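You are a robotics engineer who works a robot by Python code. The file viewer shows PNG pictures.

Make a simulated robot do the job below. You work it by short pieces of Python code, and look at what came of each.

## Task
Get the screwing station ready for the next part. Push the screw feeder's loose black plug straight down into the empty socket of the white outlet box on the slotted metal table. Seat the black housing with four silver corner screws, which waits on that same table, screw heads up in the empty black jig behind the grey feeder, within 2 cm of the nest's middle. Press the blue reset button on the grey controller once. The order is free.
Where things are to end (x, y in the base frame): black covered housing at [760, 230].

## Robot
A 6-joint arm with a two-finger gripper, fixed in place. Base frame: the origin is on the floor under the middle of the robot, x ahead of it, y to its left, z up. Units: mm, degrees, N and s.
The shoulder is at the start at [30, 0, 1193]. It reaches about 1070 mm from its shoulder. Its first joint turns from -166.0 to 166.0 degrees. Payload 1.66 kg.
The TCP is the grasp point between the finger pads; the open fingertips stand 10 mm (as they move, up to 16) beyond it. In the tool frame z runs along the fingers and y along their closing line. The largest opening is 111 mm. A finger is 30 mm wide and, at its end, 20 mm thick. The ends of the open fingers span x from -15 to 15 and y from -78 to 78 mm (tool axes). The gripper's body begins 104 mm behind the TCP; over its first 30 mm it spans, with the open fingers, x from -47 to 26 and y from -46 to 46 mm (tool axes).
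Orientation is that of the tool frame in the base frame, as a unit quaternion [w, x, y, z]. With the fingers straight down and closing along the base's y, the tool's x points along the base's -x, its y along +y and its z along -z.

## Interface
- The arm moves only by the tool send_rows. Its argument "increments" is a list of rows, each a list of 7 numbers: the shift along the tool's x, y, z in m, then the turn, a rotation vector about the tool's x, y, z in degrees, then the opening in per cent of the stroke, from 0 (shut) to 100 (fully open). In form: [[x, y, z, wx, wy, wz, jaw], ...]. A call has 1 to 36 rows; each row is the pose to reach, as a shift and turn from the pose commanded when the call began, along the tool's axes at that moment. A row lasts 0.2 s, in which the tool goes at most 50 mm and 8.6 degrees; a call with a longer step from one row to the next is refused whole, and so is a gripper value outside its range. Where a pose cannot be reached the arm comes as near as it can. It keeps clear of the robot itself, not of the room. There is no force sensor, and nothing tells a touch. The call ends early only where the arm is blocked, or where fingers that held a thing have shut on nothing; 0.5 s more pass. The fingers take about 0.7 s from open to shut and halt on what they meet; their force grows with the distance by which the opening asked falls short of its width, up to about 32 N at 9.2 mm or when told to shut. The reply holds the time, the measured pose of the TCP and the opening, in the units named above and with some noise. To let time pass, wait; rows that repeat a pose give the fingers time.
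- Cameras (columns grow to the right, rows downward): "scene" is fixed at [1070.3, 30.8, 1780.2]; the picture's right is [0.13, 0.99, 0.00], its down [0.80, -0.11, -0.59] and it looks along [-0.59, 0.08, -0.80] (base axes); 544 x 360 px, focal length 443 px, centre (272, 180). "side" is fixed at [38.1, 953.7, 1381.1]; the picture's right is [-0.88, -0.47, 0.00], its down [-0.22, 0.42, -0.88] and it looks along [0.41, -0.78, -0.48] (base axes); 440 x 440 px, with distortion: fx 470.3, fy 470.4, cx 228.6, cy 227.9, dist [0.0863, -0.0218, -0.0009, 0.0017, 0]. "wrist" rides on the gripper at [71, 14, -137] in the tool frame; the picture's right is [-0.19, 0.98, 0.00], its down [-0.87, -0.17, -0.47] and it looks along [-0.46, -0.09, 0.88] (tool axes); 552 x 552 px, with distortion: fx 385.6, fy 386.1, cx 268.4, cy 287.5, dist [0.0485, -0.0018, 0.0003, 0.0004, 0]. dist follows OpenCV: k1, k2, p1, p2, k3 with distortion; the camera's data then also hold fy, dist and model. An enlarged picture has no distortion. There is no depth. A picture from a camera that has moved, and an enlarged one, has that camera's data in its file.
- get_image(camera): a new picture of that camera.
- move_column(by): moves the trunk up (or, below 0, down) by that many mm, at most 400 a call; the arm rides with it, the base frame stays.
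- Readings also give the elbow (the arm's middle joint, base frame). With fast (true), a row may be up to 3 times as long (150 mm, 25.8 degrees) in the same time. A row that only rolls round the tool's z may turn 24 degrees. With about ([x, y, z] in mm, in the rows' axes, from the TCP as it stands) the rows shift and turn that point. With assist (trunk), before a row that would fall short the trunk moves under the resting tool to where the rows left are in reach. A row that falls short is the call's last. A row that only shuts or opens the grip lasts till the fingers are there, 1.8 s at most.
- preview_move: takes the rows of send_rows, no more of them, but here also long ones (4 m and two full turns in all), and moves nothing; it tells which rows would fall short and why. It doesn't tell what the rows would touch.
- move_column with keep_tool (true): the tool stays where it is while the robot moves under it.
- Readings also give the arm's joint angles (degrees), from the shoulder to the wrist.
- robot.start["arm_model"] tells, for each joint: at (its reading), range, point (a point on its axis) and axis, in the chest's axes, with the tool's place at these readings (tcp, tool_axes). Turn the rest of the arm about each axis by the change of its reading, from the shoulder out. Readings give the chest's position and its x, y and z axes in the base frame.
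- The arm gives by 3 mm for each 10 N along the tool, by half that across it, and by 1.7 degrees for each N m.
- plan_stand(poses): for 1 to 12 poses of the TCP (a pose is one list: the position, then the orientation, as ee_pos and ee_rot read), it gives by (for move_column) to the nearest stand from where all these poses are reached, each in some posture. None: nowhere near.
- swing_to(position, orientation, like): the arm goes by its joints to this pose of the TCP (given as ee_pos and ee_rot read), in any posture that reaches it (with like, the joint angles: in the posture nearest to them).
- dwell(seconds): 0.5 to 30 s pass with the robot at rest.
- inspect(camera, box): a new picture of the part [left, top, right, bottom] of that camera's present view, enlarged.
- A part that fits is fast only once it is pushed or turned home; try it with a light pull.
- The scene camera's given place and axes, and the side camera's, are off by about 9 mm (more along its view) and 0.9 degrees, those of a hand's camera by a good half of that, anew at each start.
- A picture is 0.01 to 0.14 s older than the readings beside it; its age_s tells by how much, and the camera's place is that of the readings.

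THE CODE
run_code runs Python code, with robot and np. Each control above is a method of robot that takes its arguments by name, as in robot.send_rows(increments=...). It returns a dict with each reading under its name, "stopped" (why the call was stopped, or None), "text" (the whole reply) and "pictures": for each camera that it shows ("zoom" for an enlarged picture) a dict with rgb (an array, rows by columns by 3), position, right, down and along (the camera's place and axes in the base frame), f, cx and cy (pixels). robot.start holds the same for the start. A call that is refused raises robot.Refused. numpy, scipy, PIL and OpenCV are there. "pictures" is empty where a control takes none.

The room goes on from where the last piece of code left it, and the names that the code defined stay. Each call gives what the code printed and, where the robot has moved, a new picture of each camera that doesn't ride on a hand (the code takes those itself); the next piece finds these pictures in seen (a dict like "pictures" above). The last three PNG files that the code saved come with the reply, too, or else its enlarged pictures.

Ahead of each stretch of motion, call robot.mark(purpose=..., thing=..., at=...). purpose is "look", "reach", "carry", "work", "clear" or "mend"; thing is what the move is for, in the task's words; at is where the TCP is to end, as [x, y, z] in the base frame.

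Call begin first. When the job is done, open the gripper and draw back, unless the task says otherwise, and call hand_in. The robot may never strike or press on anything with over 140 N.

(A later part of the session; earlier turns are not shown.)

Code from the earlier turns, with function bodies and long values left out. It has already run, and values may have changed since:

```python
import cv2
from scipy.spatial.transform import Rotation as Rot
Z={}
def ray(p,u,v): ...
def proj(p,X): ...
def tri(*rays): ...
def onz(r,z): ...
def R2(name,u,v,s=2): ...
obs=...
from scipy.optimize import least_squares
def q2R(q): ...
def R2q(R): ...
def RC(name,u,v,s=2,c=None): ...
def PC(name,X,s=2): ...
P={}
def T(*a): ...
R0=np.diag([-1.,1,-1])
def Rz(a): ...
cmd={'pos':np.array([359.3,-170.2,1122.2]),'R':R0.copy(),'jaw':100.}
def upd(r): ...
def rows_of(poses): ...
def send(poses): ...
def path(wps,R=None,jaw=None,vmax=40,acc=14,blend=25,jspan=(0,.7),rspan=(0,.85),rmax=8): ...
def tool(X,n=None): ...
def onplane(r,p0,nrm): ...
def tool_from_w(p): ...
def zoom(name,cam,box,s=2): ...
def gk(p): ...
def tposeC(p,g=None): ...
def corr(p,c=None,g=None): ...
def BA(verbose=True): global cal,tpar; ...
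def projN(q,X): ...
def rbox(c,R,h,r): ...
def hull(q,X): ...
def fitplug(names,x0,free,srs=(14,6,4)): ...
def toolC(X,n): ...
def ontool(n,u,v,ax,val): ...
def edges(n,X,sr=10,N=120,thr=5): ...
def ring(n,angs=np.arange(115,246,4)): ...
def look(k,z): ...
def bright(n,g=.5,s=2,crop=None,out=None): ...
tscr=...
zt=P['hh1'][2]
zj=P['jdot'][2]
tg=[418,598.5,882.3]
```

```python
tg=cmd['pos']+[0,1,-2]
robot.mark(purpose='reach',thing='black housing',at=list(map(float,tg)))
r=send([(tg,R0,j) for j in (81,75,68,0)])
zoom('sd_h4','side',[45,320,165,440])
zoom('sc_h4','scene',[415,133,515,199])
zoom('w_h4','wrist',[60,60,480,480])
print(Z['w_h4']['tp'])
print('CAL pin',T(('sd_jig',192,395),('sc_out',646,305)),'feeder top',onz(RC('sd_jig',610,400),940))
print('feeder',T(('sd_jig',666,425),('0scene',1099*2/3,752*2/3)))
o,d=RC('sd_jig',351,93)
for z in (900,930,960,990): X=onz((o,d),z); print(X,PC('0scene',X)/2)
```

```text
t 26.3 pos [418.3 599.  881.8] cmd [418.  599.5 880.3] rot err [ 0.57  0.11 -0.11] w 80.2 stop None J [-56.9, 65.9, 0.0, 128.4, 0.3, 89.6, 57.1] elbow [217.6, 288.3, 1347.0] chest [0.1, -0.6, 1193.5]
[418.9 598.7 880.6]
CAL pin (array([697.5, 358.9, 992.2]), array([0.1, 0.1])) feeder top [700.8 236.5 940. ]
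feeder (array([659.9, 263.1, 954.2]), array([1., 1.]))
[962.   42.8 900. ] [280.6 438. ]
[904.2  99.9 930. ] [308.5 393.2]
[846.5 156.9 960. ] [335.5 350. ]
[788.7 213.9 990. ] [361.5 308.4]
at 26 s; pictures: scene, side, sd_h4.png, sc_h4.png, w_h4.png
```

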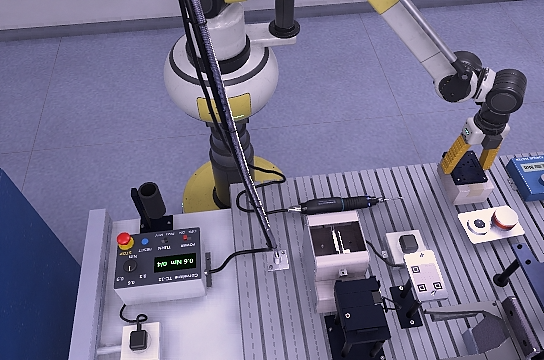

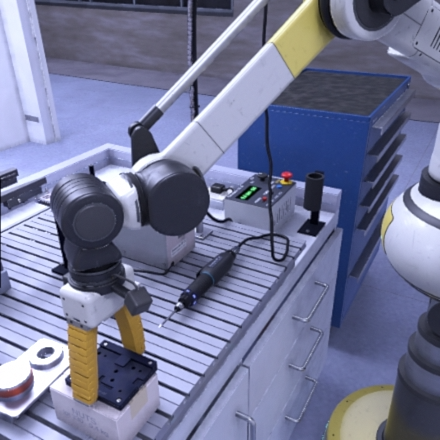

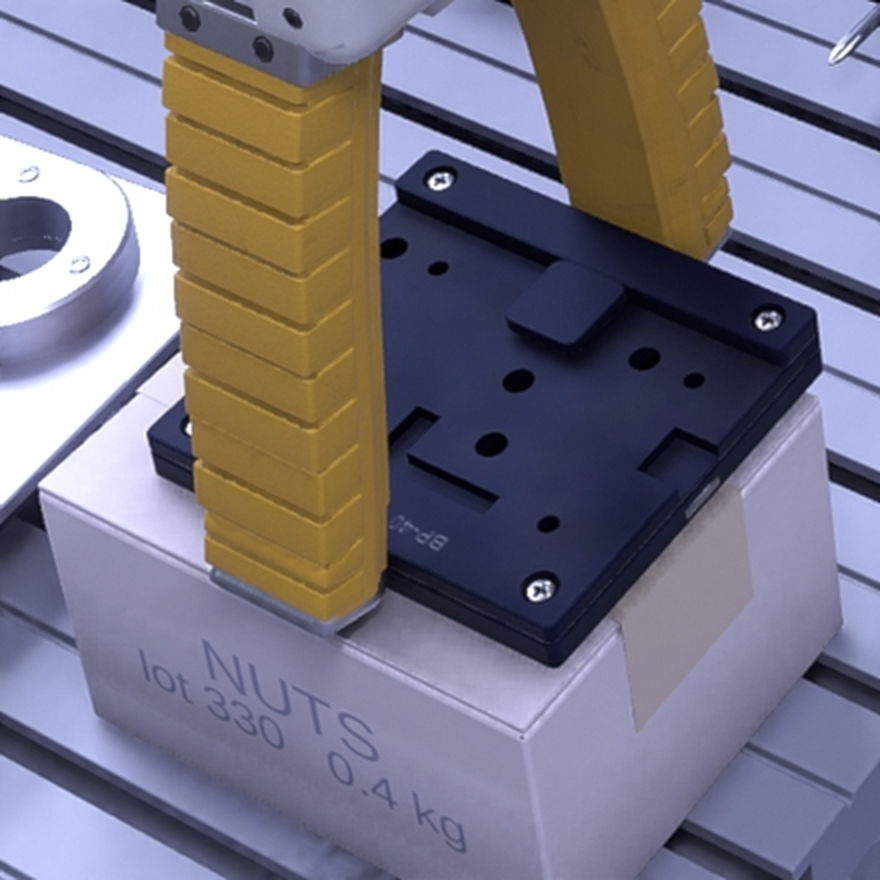

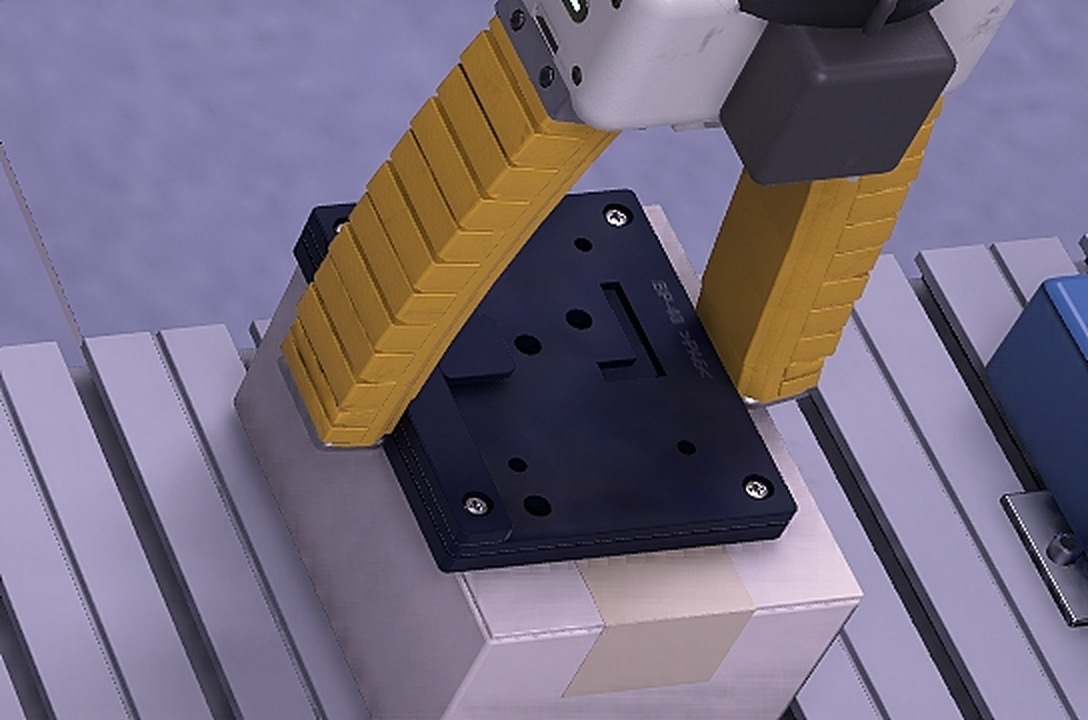

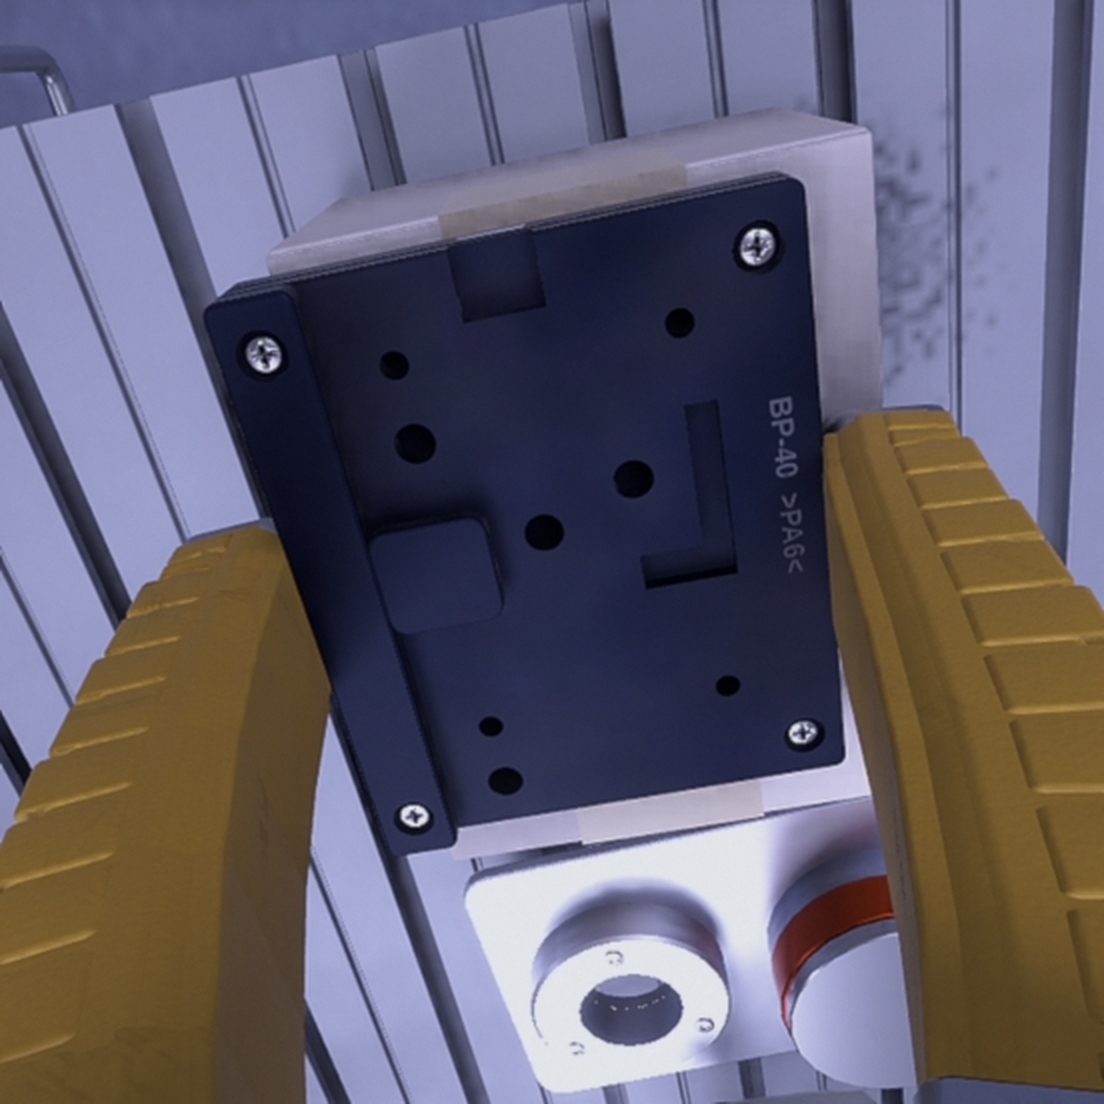

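```python
tg=[761,232,968]
ps=path([[418,599.5,960],[520,490,1052],[761,232,1056],tg],R=R0,vmax=40,acc=9,blend=18)
print(np.array([p[0] for p in ps]))
pv=robot.preview_move(increments=rows_of(ps))['text']; print(pv)
if 'every row' in pv:
    robot.mark(purpose='carry',thing='black housing',at=tg)
    r=send(ps)
    zoom('sd_j1','side',[55,140,145,230])
    zoom('sc_j1','scene',[300,255,435,345])
    zoom('w_j1','wrist',[60,60,480,480])
    print(Z['w_j1']['tp'])
    for n in ['sd_j1','sc_j1','w_j1']: bright(n,.6)
```

```text
[[ 418.   599.5  889.2]
 [ 418.   599.5  907. ]
 [ 418.3  599.2  933.8]
 [ 427.1  589.8  966. ]
 [ 449.3  565.9  988.3]
 [ 472.3  541.2 1009. ]
 [ 495.3  516.5 1029.8]
 [ 519.3  490.8 1047.8]
 [ 546.1  462.1 1052.4]
 [ 573.1  433.2 1052.9]
 [ 600.1  404.2 1053.3]
 [ 627.2  375.3 1053.8]
 [ 654.2  346.3 1054.2]
 [ 681.3  317.4 1054.7]
 [ 708.3  288.4 1055.1]
 [ 735.4  259.4 1055.5]
 [ 759.   234.1 1042.6]
 [ 761.   232.  1010.8]
 [ 761.   232.   987.6]
 [ 761.   232.   973.3]
 [ 761.   232.   968. ]]
every row is in reach
t 30.7 pos [761.3 230.6 967.7] cmd [761. 232. 968.] rot err [ 0.11  0.11 -0.23] w 79.9 stop None J [-17.5, 66.7, 0.0, 110.9, 0.2, 90.0, 17.7] elbow [356.3, 102.2, 1341.5] chest [0.2, -0.5, 1193.4]
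[762.2 230.4 967.2]
at 31 s; pictures: scene, side, sd_j1_b.png, sc_j1_b.png, w_j1_b.png
```

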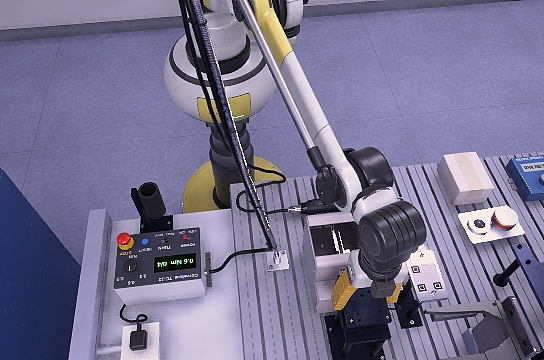

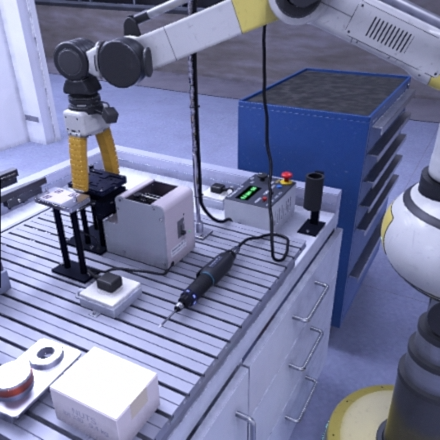

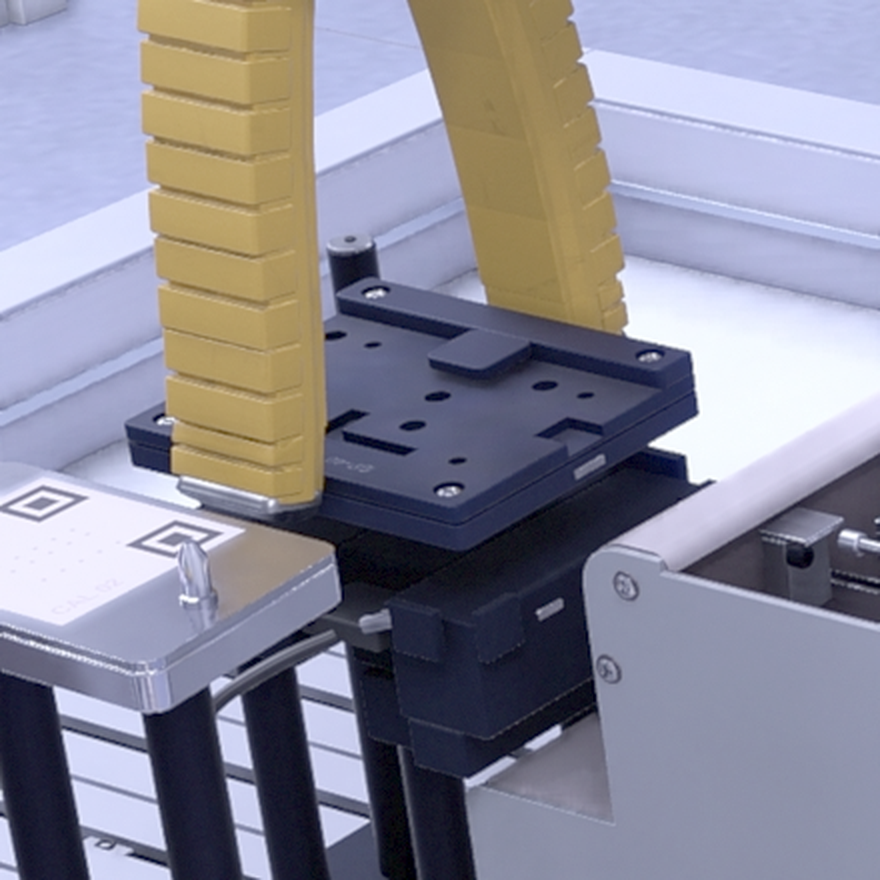

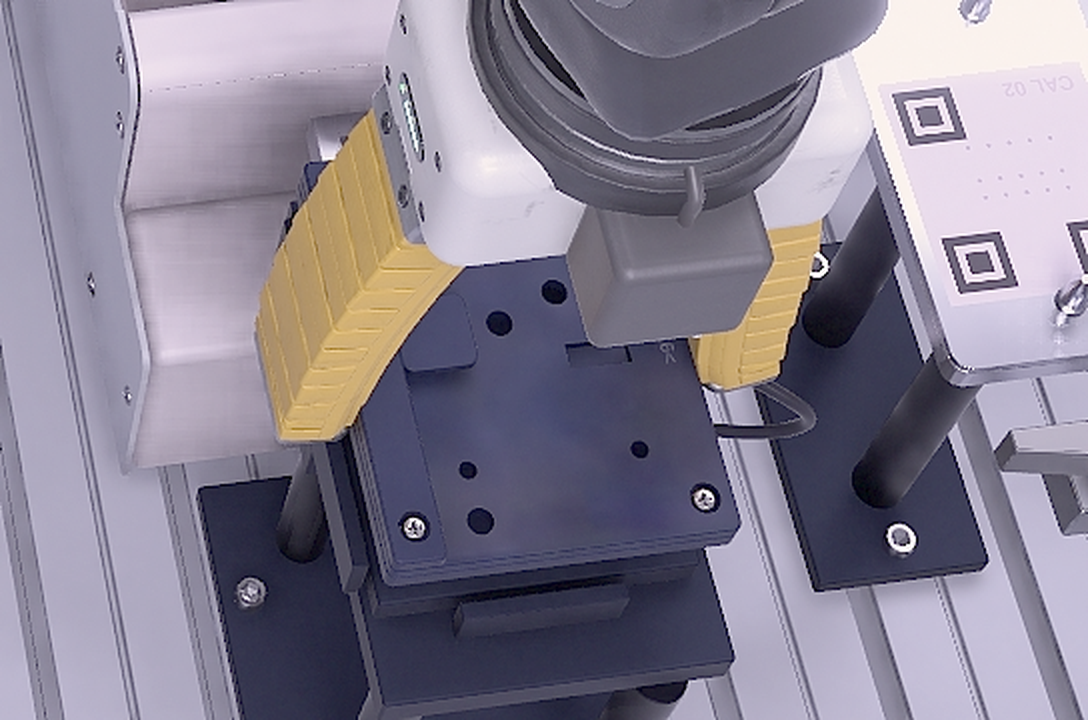

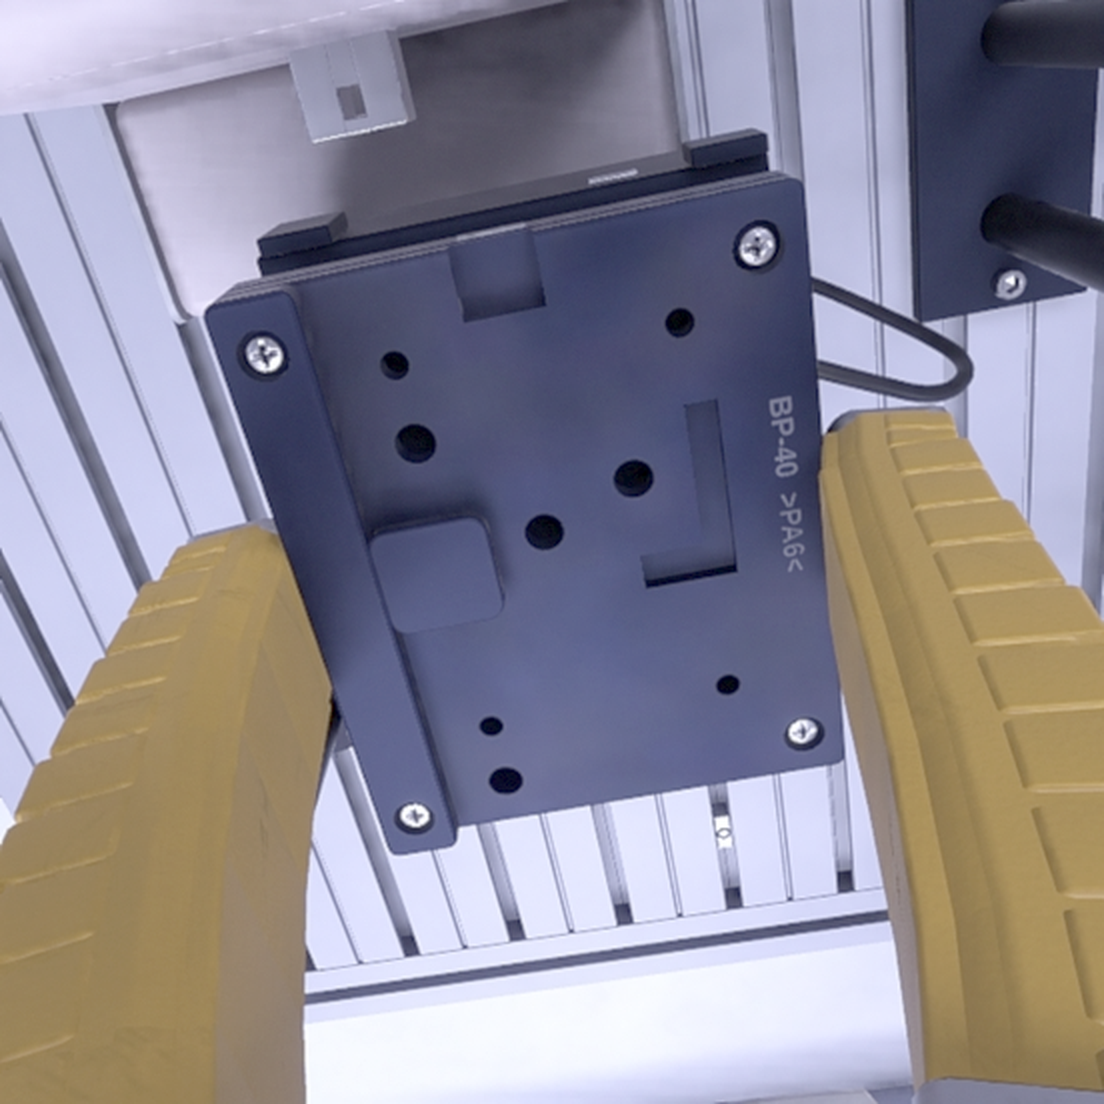

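```python
HC=np.array([418.9,598.4,864.2]); HM={k:Rz(0.15)@(P[k]-HC) for k in ['hs1','hs2','hs3','hs4','hh1','hh2','hh3','hh4','hh5']}
def hpose(L,x0):
    rs=[(HM[k],RC(n,u,v)) for k,n,u,v in L]
    def f(x):
        R=Rot.from_euler('xyz',x[3:],degrees=True).as_matrix(); return np.concatenate([np.cross(x[:3]+R@m-o,d) for m,(o,d) in rs])
    s=least_squares(f,x0,loss='soft_l1',f_scale=.3)
    with np.printoptions(precision=2): print(s.x,np.linalg.norm(s.fun.reshape(-1,3),axis=1))
    return s.x
L=[('hs1','sd_j1',376,292),('hs2','sd_j1',651,356),('hs3','sd_j1',448,491),('hh1','sd_j1',438,396),('hh3','sd_j1',458,460),('hh4','sd_j1',586,395),('hh5','sd_j1',373,345),
('hs1','sc_j1',414,527),('hs4','sc_j1',705,498),('hh1','sc_j1',499,322),('hh2','sc_j1',639,449),('hh5','sc_j1',468,470)]
xh=hpose(L,[761,231,951,0,0,0])
xw=hpose([(k,'w_j1',*uv) for k,uv in dict(hs1=(415,816),hs2=(264,355),hs3=(757,245),hs4=(802,731),hh1=(544,532),hh2=(728,684),hh3=(679,322),hh4=(395,365),hh5=(491,726)).items()],xh)
for a in [(259,250),(330,238),(693,157),(767,144)]: print(onz(RC('w_j1',*a),938.5))
print('tab',T(('sc_jig',686,78),('sd_jig',473,466)),T(('sc_jig',706,108),('sd_jig',440,465)),T(('sc_jig',717,106),('sd_jig',432,469)))
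zoom('w_j1b','wrist',[140,90,380,200]); bright('w_j1b',.55)
```

```text
[760.41 230.13 951.    -1.14  -0.03  -0.16] [0.26 0.18 0.31 0.19 0.06 0.15 0.24 0.08 0.27 0.1  0.17 0.15]
[761.85 230.81 950.44  -1.24  -0.02  -0.08] [0.03 0.07 0.02 0.04 0.04 0.08 0.04 0.09 0.03]
[709.9 191.7 938.5]
[710.3 203.3 938.5]
[709.7 261.1 938.5]
[710.  272.4 938.5]
tab (array([710.4, 272. , 936.5]), array([0.1, 0.1])) (array([717.8, 274.5, 936.1]), array([0.1, 0.1])) (array([717.7, 277.1, 936.3]), array([0.1, 0.1]))
at 31 s; pictures: w_j1b.png, w_j1b_b.png
```

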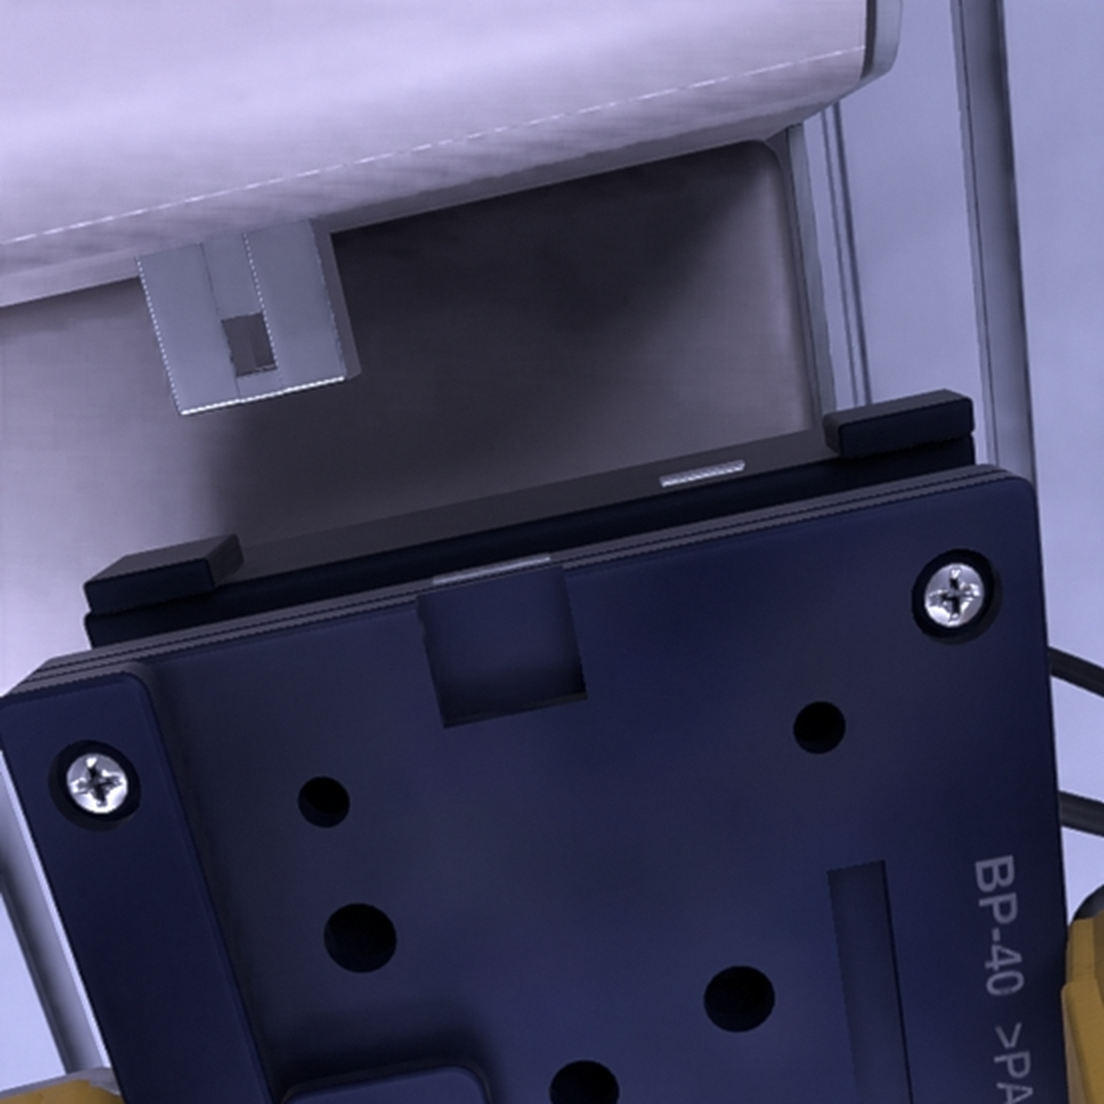

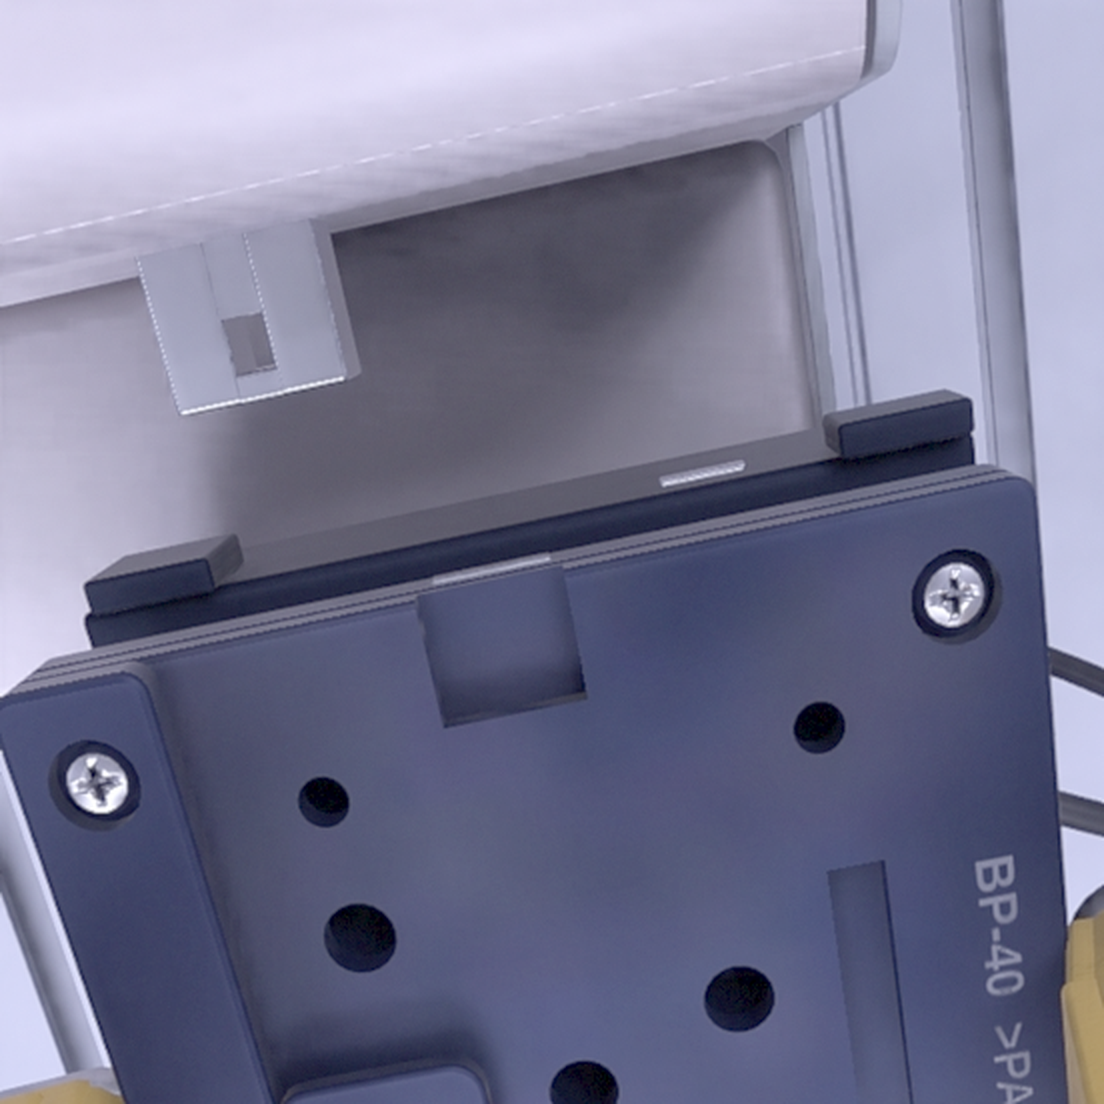

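```python
NC=np.array([761.0,231.5,933.9])
dR=Rot.from_euler('xyz',[1.15,0,0.1],degrees=True).as_matrix()
v=np.array([0,0,-16.7])
tg=cmd['pos']+np.array([0.6,1.2,-11])+v-dR@v
robot.mark(purpose='carry',thing='black housing',at=list(map(float,tg)))
r=send(path([tg],R=dR@cmd['R'],vmax=6,acc=4))
def hlook(k,x0):
    zoom('sd_j'+k,'side',[55,140,145,230]); zoom('sc_j'+k,'scene',[300,255,435,345]); zoom('w_j'+k,'wrist',[60,60,480,480])
    R=Rot.from_euler('xyz',x0[3:],degrees=True).as_matrix(); L2=[]
    for key,n,u,v in L:
        n2=n[:-1]+k; a=Z[n]['rgb'].astype(np.float32).mean(2); b=Z[n2]['rgb'].astype(np.float32).mean(2)
        a=cv2.resize(a,None,fx=2,fy=2,interpolation=cv2.INTER_CUBIC); b=cv2.resize(b,None,fx=2,fy=2,interpolation=cv2.INTER_CUBIC)
        pu,pv=np.round(PC(n2,np.array(x0[:3])+R@HM[key])).astype(int); h=14; w=34
        m=cv2.matchTemplate(b[pv-w:pv+w+1,pu-w:pu+w+1],a[v-h:v+h+1,u-h:u+h+1],cv2.TM_CCOEFF_NORMED)
        _,mx,_,loc=cv2.minMaxLoc(m)
        if mx>.75: L2.append((key,n2,pu-w+h+loc[0],pv-w+h+loc[1]))
    print(len(L2)); x=hpose(L2,x0); print('offset',x[:3]-NC)
    for n in ['sd_j','sc_j','w_j']: bright(n+k,.6)
    return x
xh=hlook('2',[761,231.5,940,0,0,0])
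```

```text
t 31.8 pos [762.  233.7 956.8] cmd [761.6  232.86 957.  ] rot err [-0.    0.12 -0.21] w 79.9 stop None J [-17.3, 67.5, 0.0, 112.1, 1.1, 89.6, 17.5] elbow [359.4, 102.9, 1339.6] chest [0.1, -0.5, 1193.5]
12
[760.84 232.12 939.69  -0.17  -0.26  -0.11] [0.28 0.09 0.48 0.15 0.07 0.11 0.31 0.06 0.3  0.15 0.24 0.21]
offset [-0.2  0.6  5.8]
at 32 s; pictures: scene, side, sd_j2_b.png, sc_j2_b.png, w_j2_b.png
```

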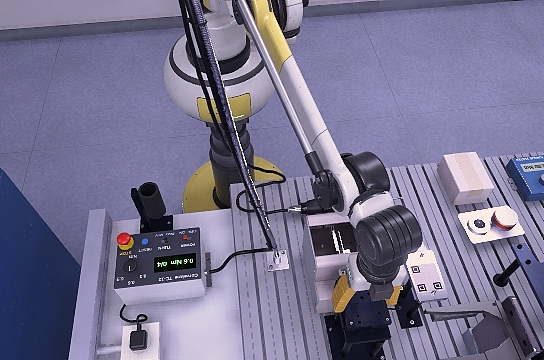

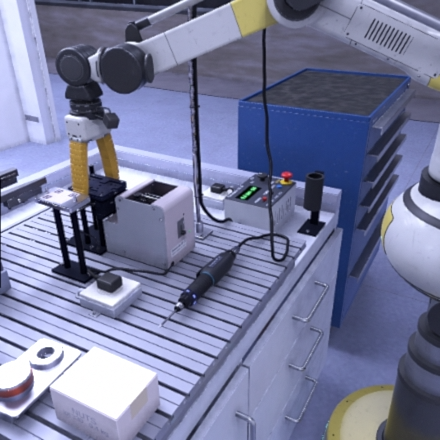

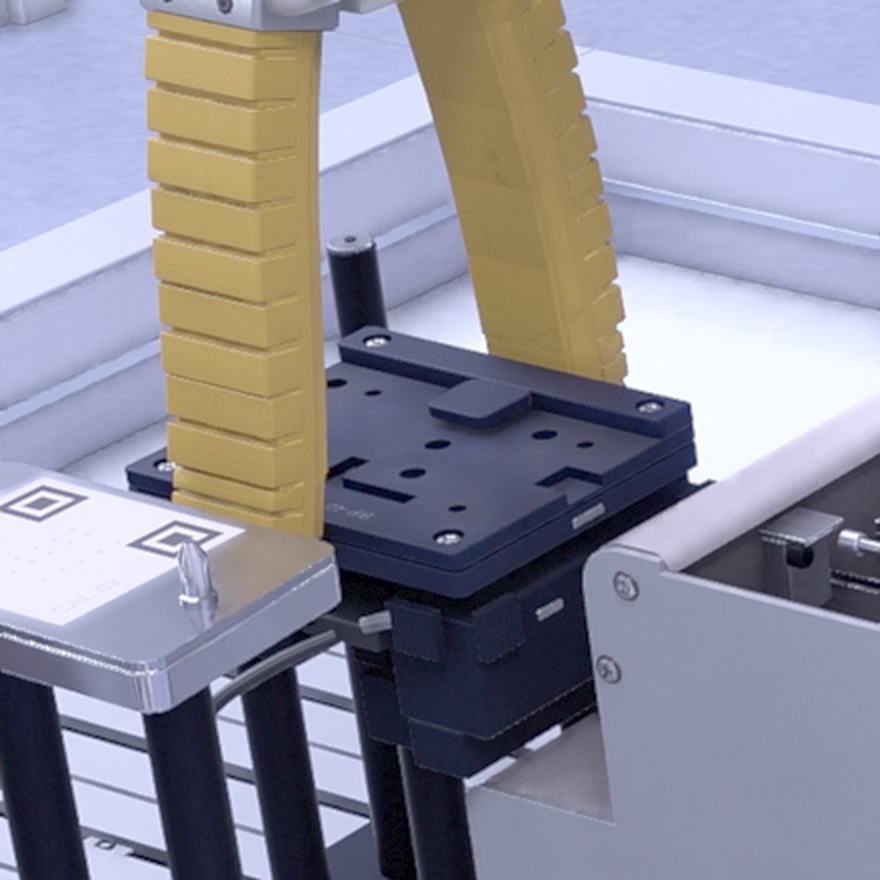

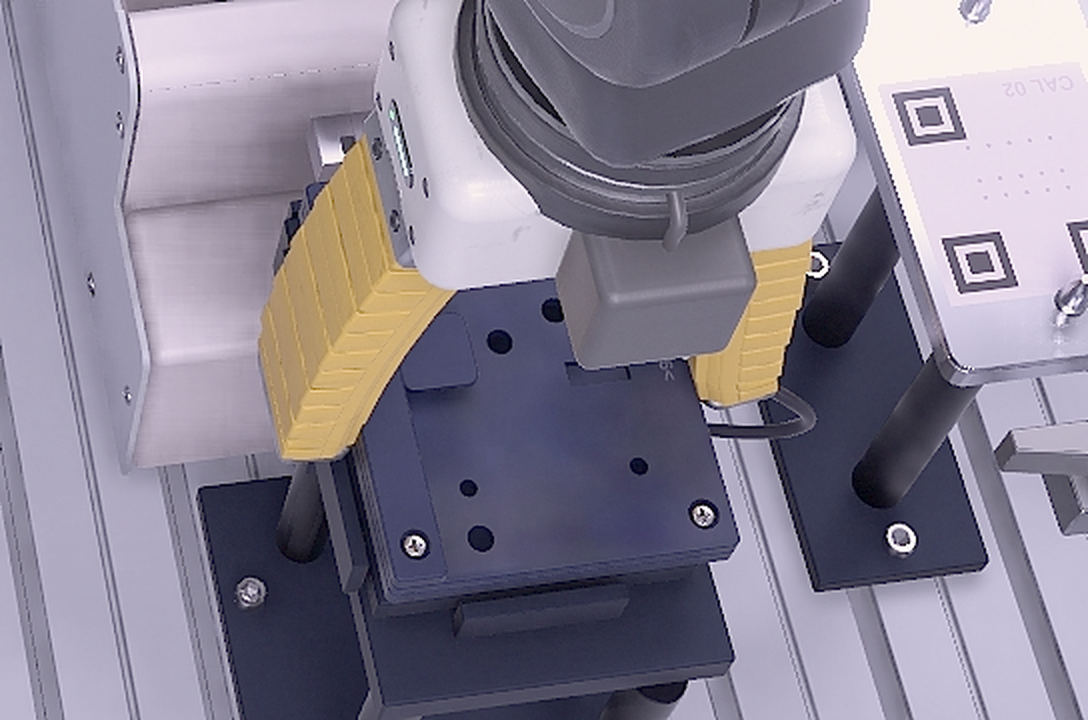

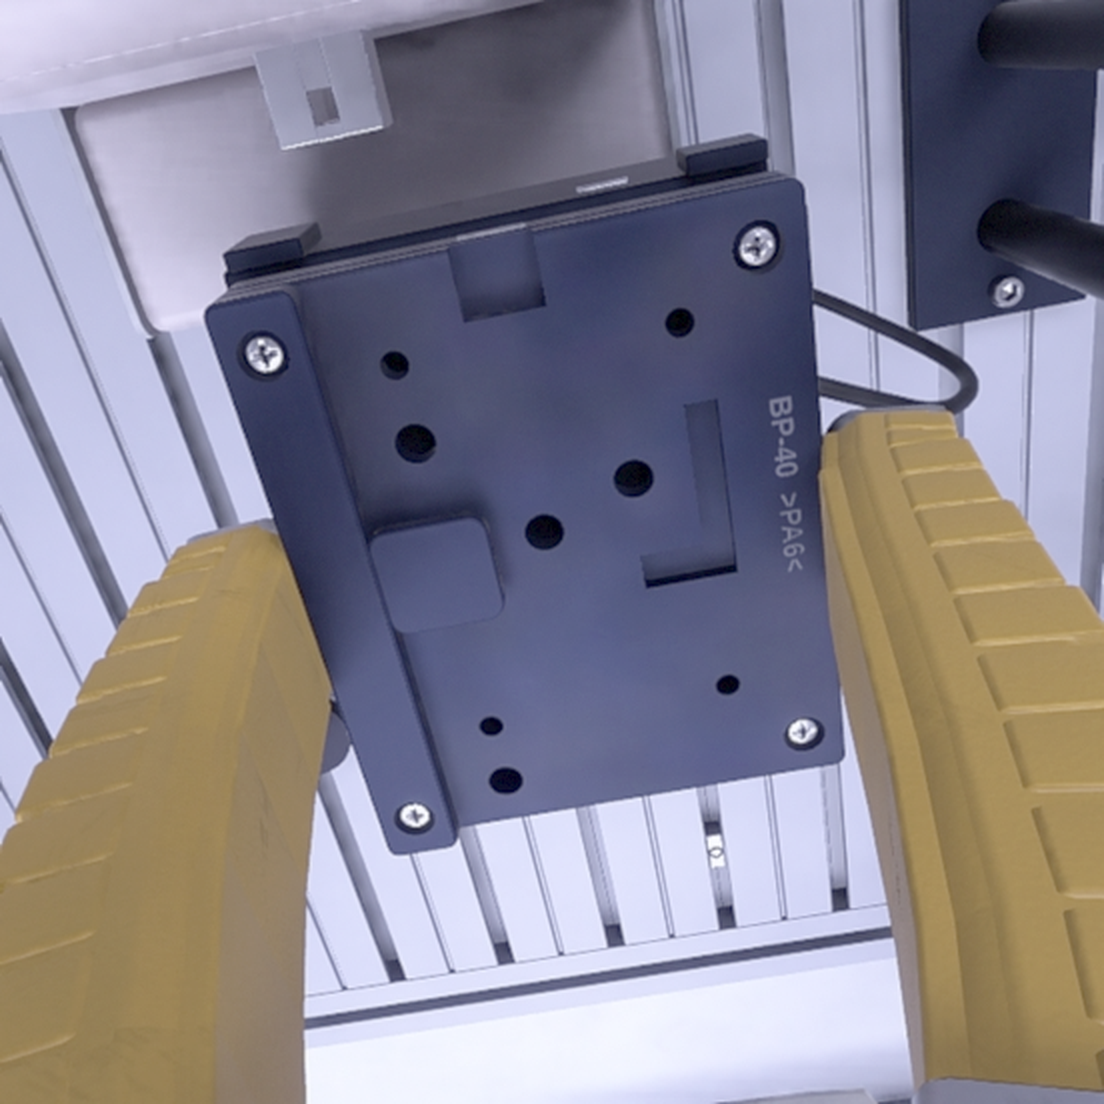

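```python
p0=cmd['pos']+[0.1,-0.6,0]
robot.mark(purpose='carry',thing='black housing',at=list(map(float,p0+[0,0,-6])))
r=send([(p0+[0,0,-d],cmd['R'],0) for d in (1.5,4,6,7.5)])
xh=hlook('3',[761,231.5,934,0,0,0])
```

```text
t 32.6 pos [761.4 231.6 954.1] cmd [761.7  232.26 949.5 ] rot err [-0.46 -0.11 -0.22] w 79.9 stop None J [-17.4, 67.9, 0.0, 112.3, 0.6, 89.7, 17.5] elbow [360.5, 105.0, 1333.1] chest [-0.3, -0.6, 1193.6]
12
[761.01 230.79 936.66  -0.62  -0.21  -0.08] [0.27 0.26 0.33 0.21 0.09 0.16 0.2  0.13 0.3  0.04 0.13 0.21]
offset [ 0.  -0.7  2.8]
at 33 s; pictures: scene, side, sd_j3_b.png, sc_j3_b.png, w_j3_b.png
```

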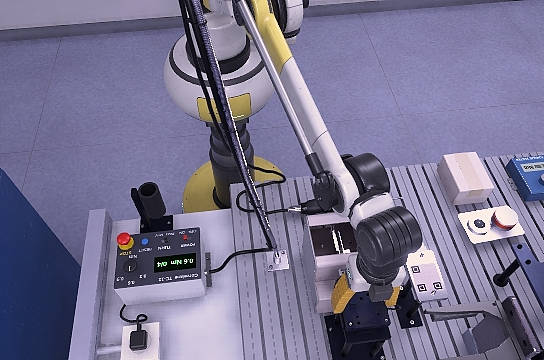

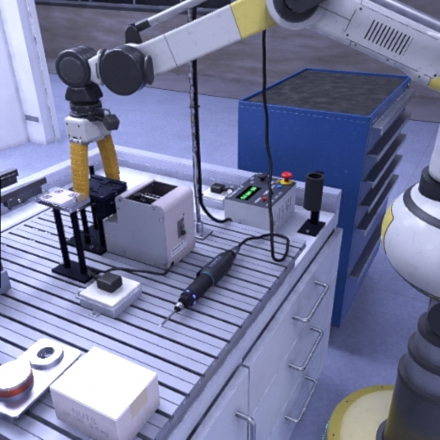

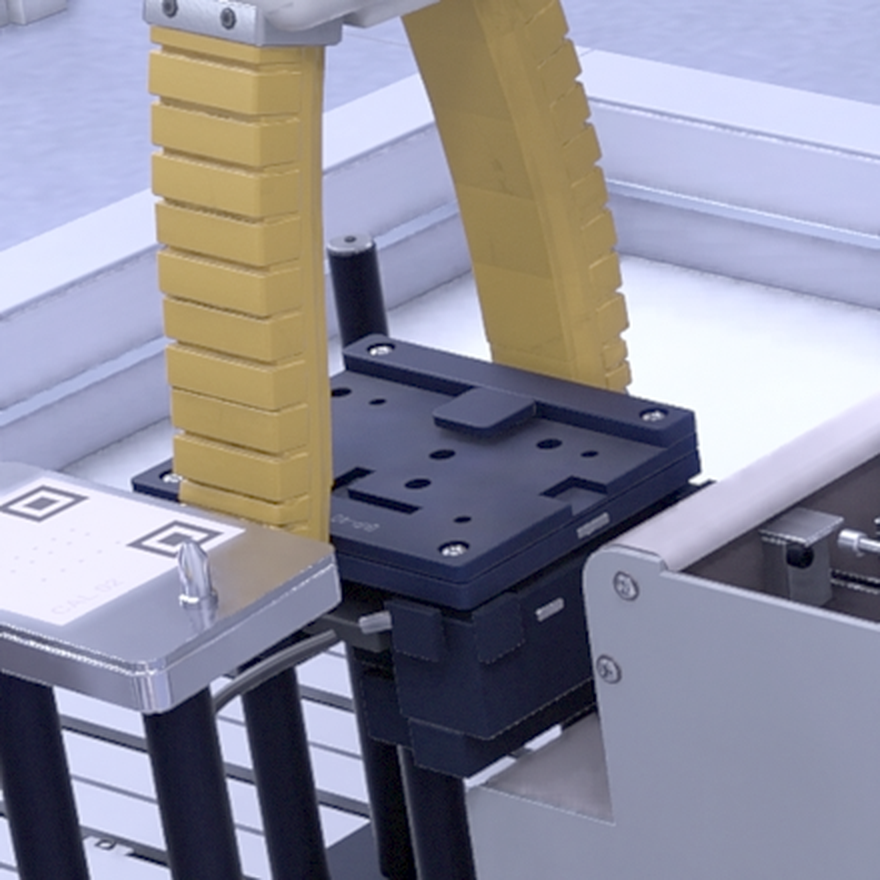

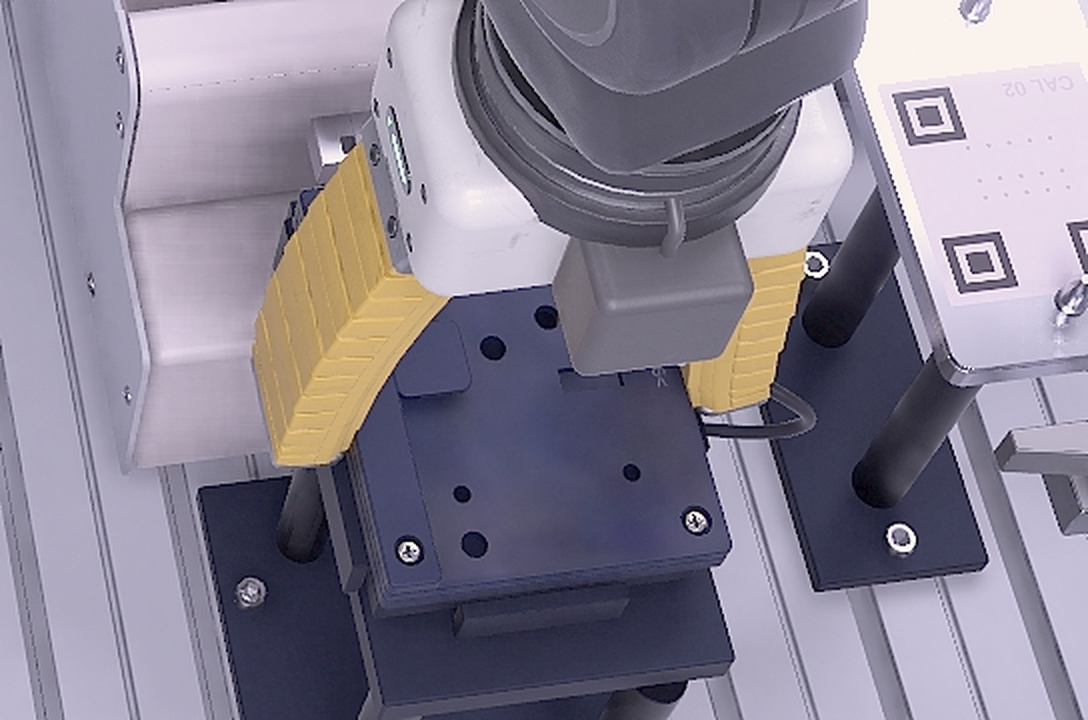

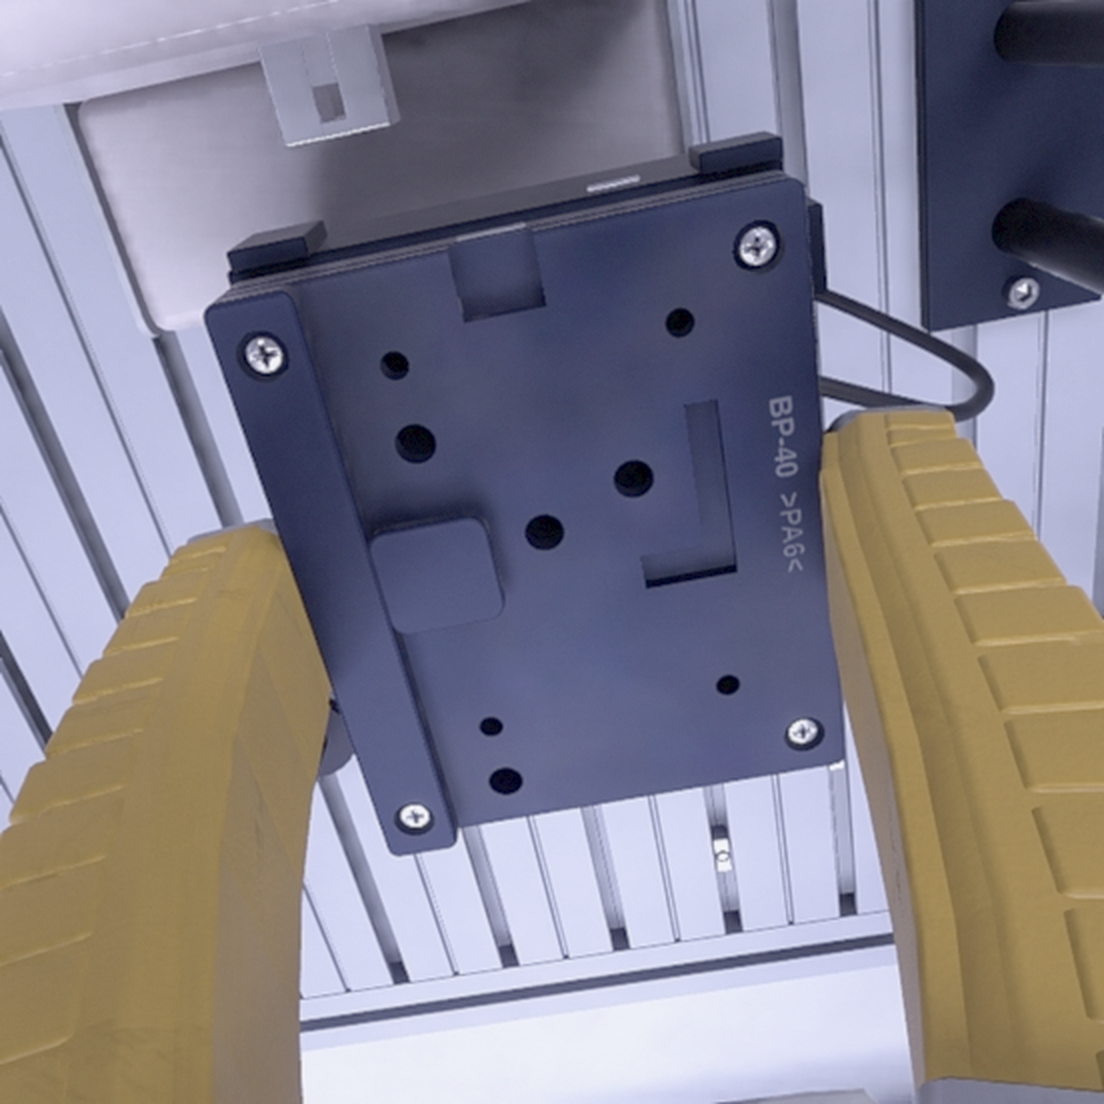

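```python
zoom('a1','scene',[315,275,405,335]); bright('a1',.5,s=3,crop=(60,60,460,360))
zoom('a2','wrist',[125,120,245,280]); bright('a2',.5)
zoom('a3','wrist',[290,90,420,230]); bright('a3',.5)
```

```text
at 33 s; pictures: a2_b.png, a3.png, a3_b.png
```

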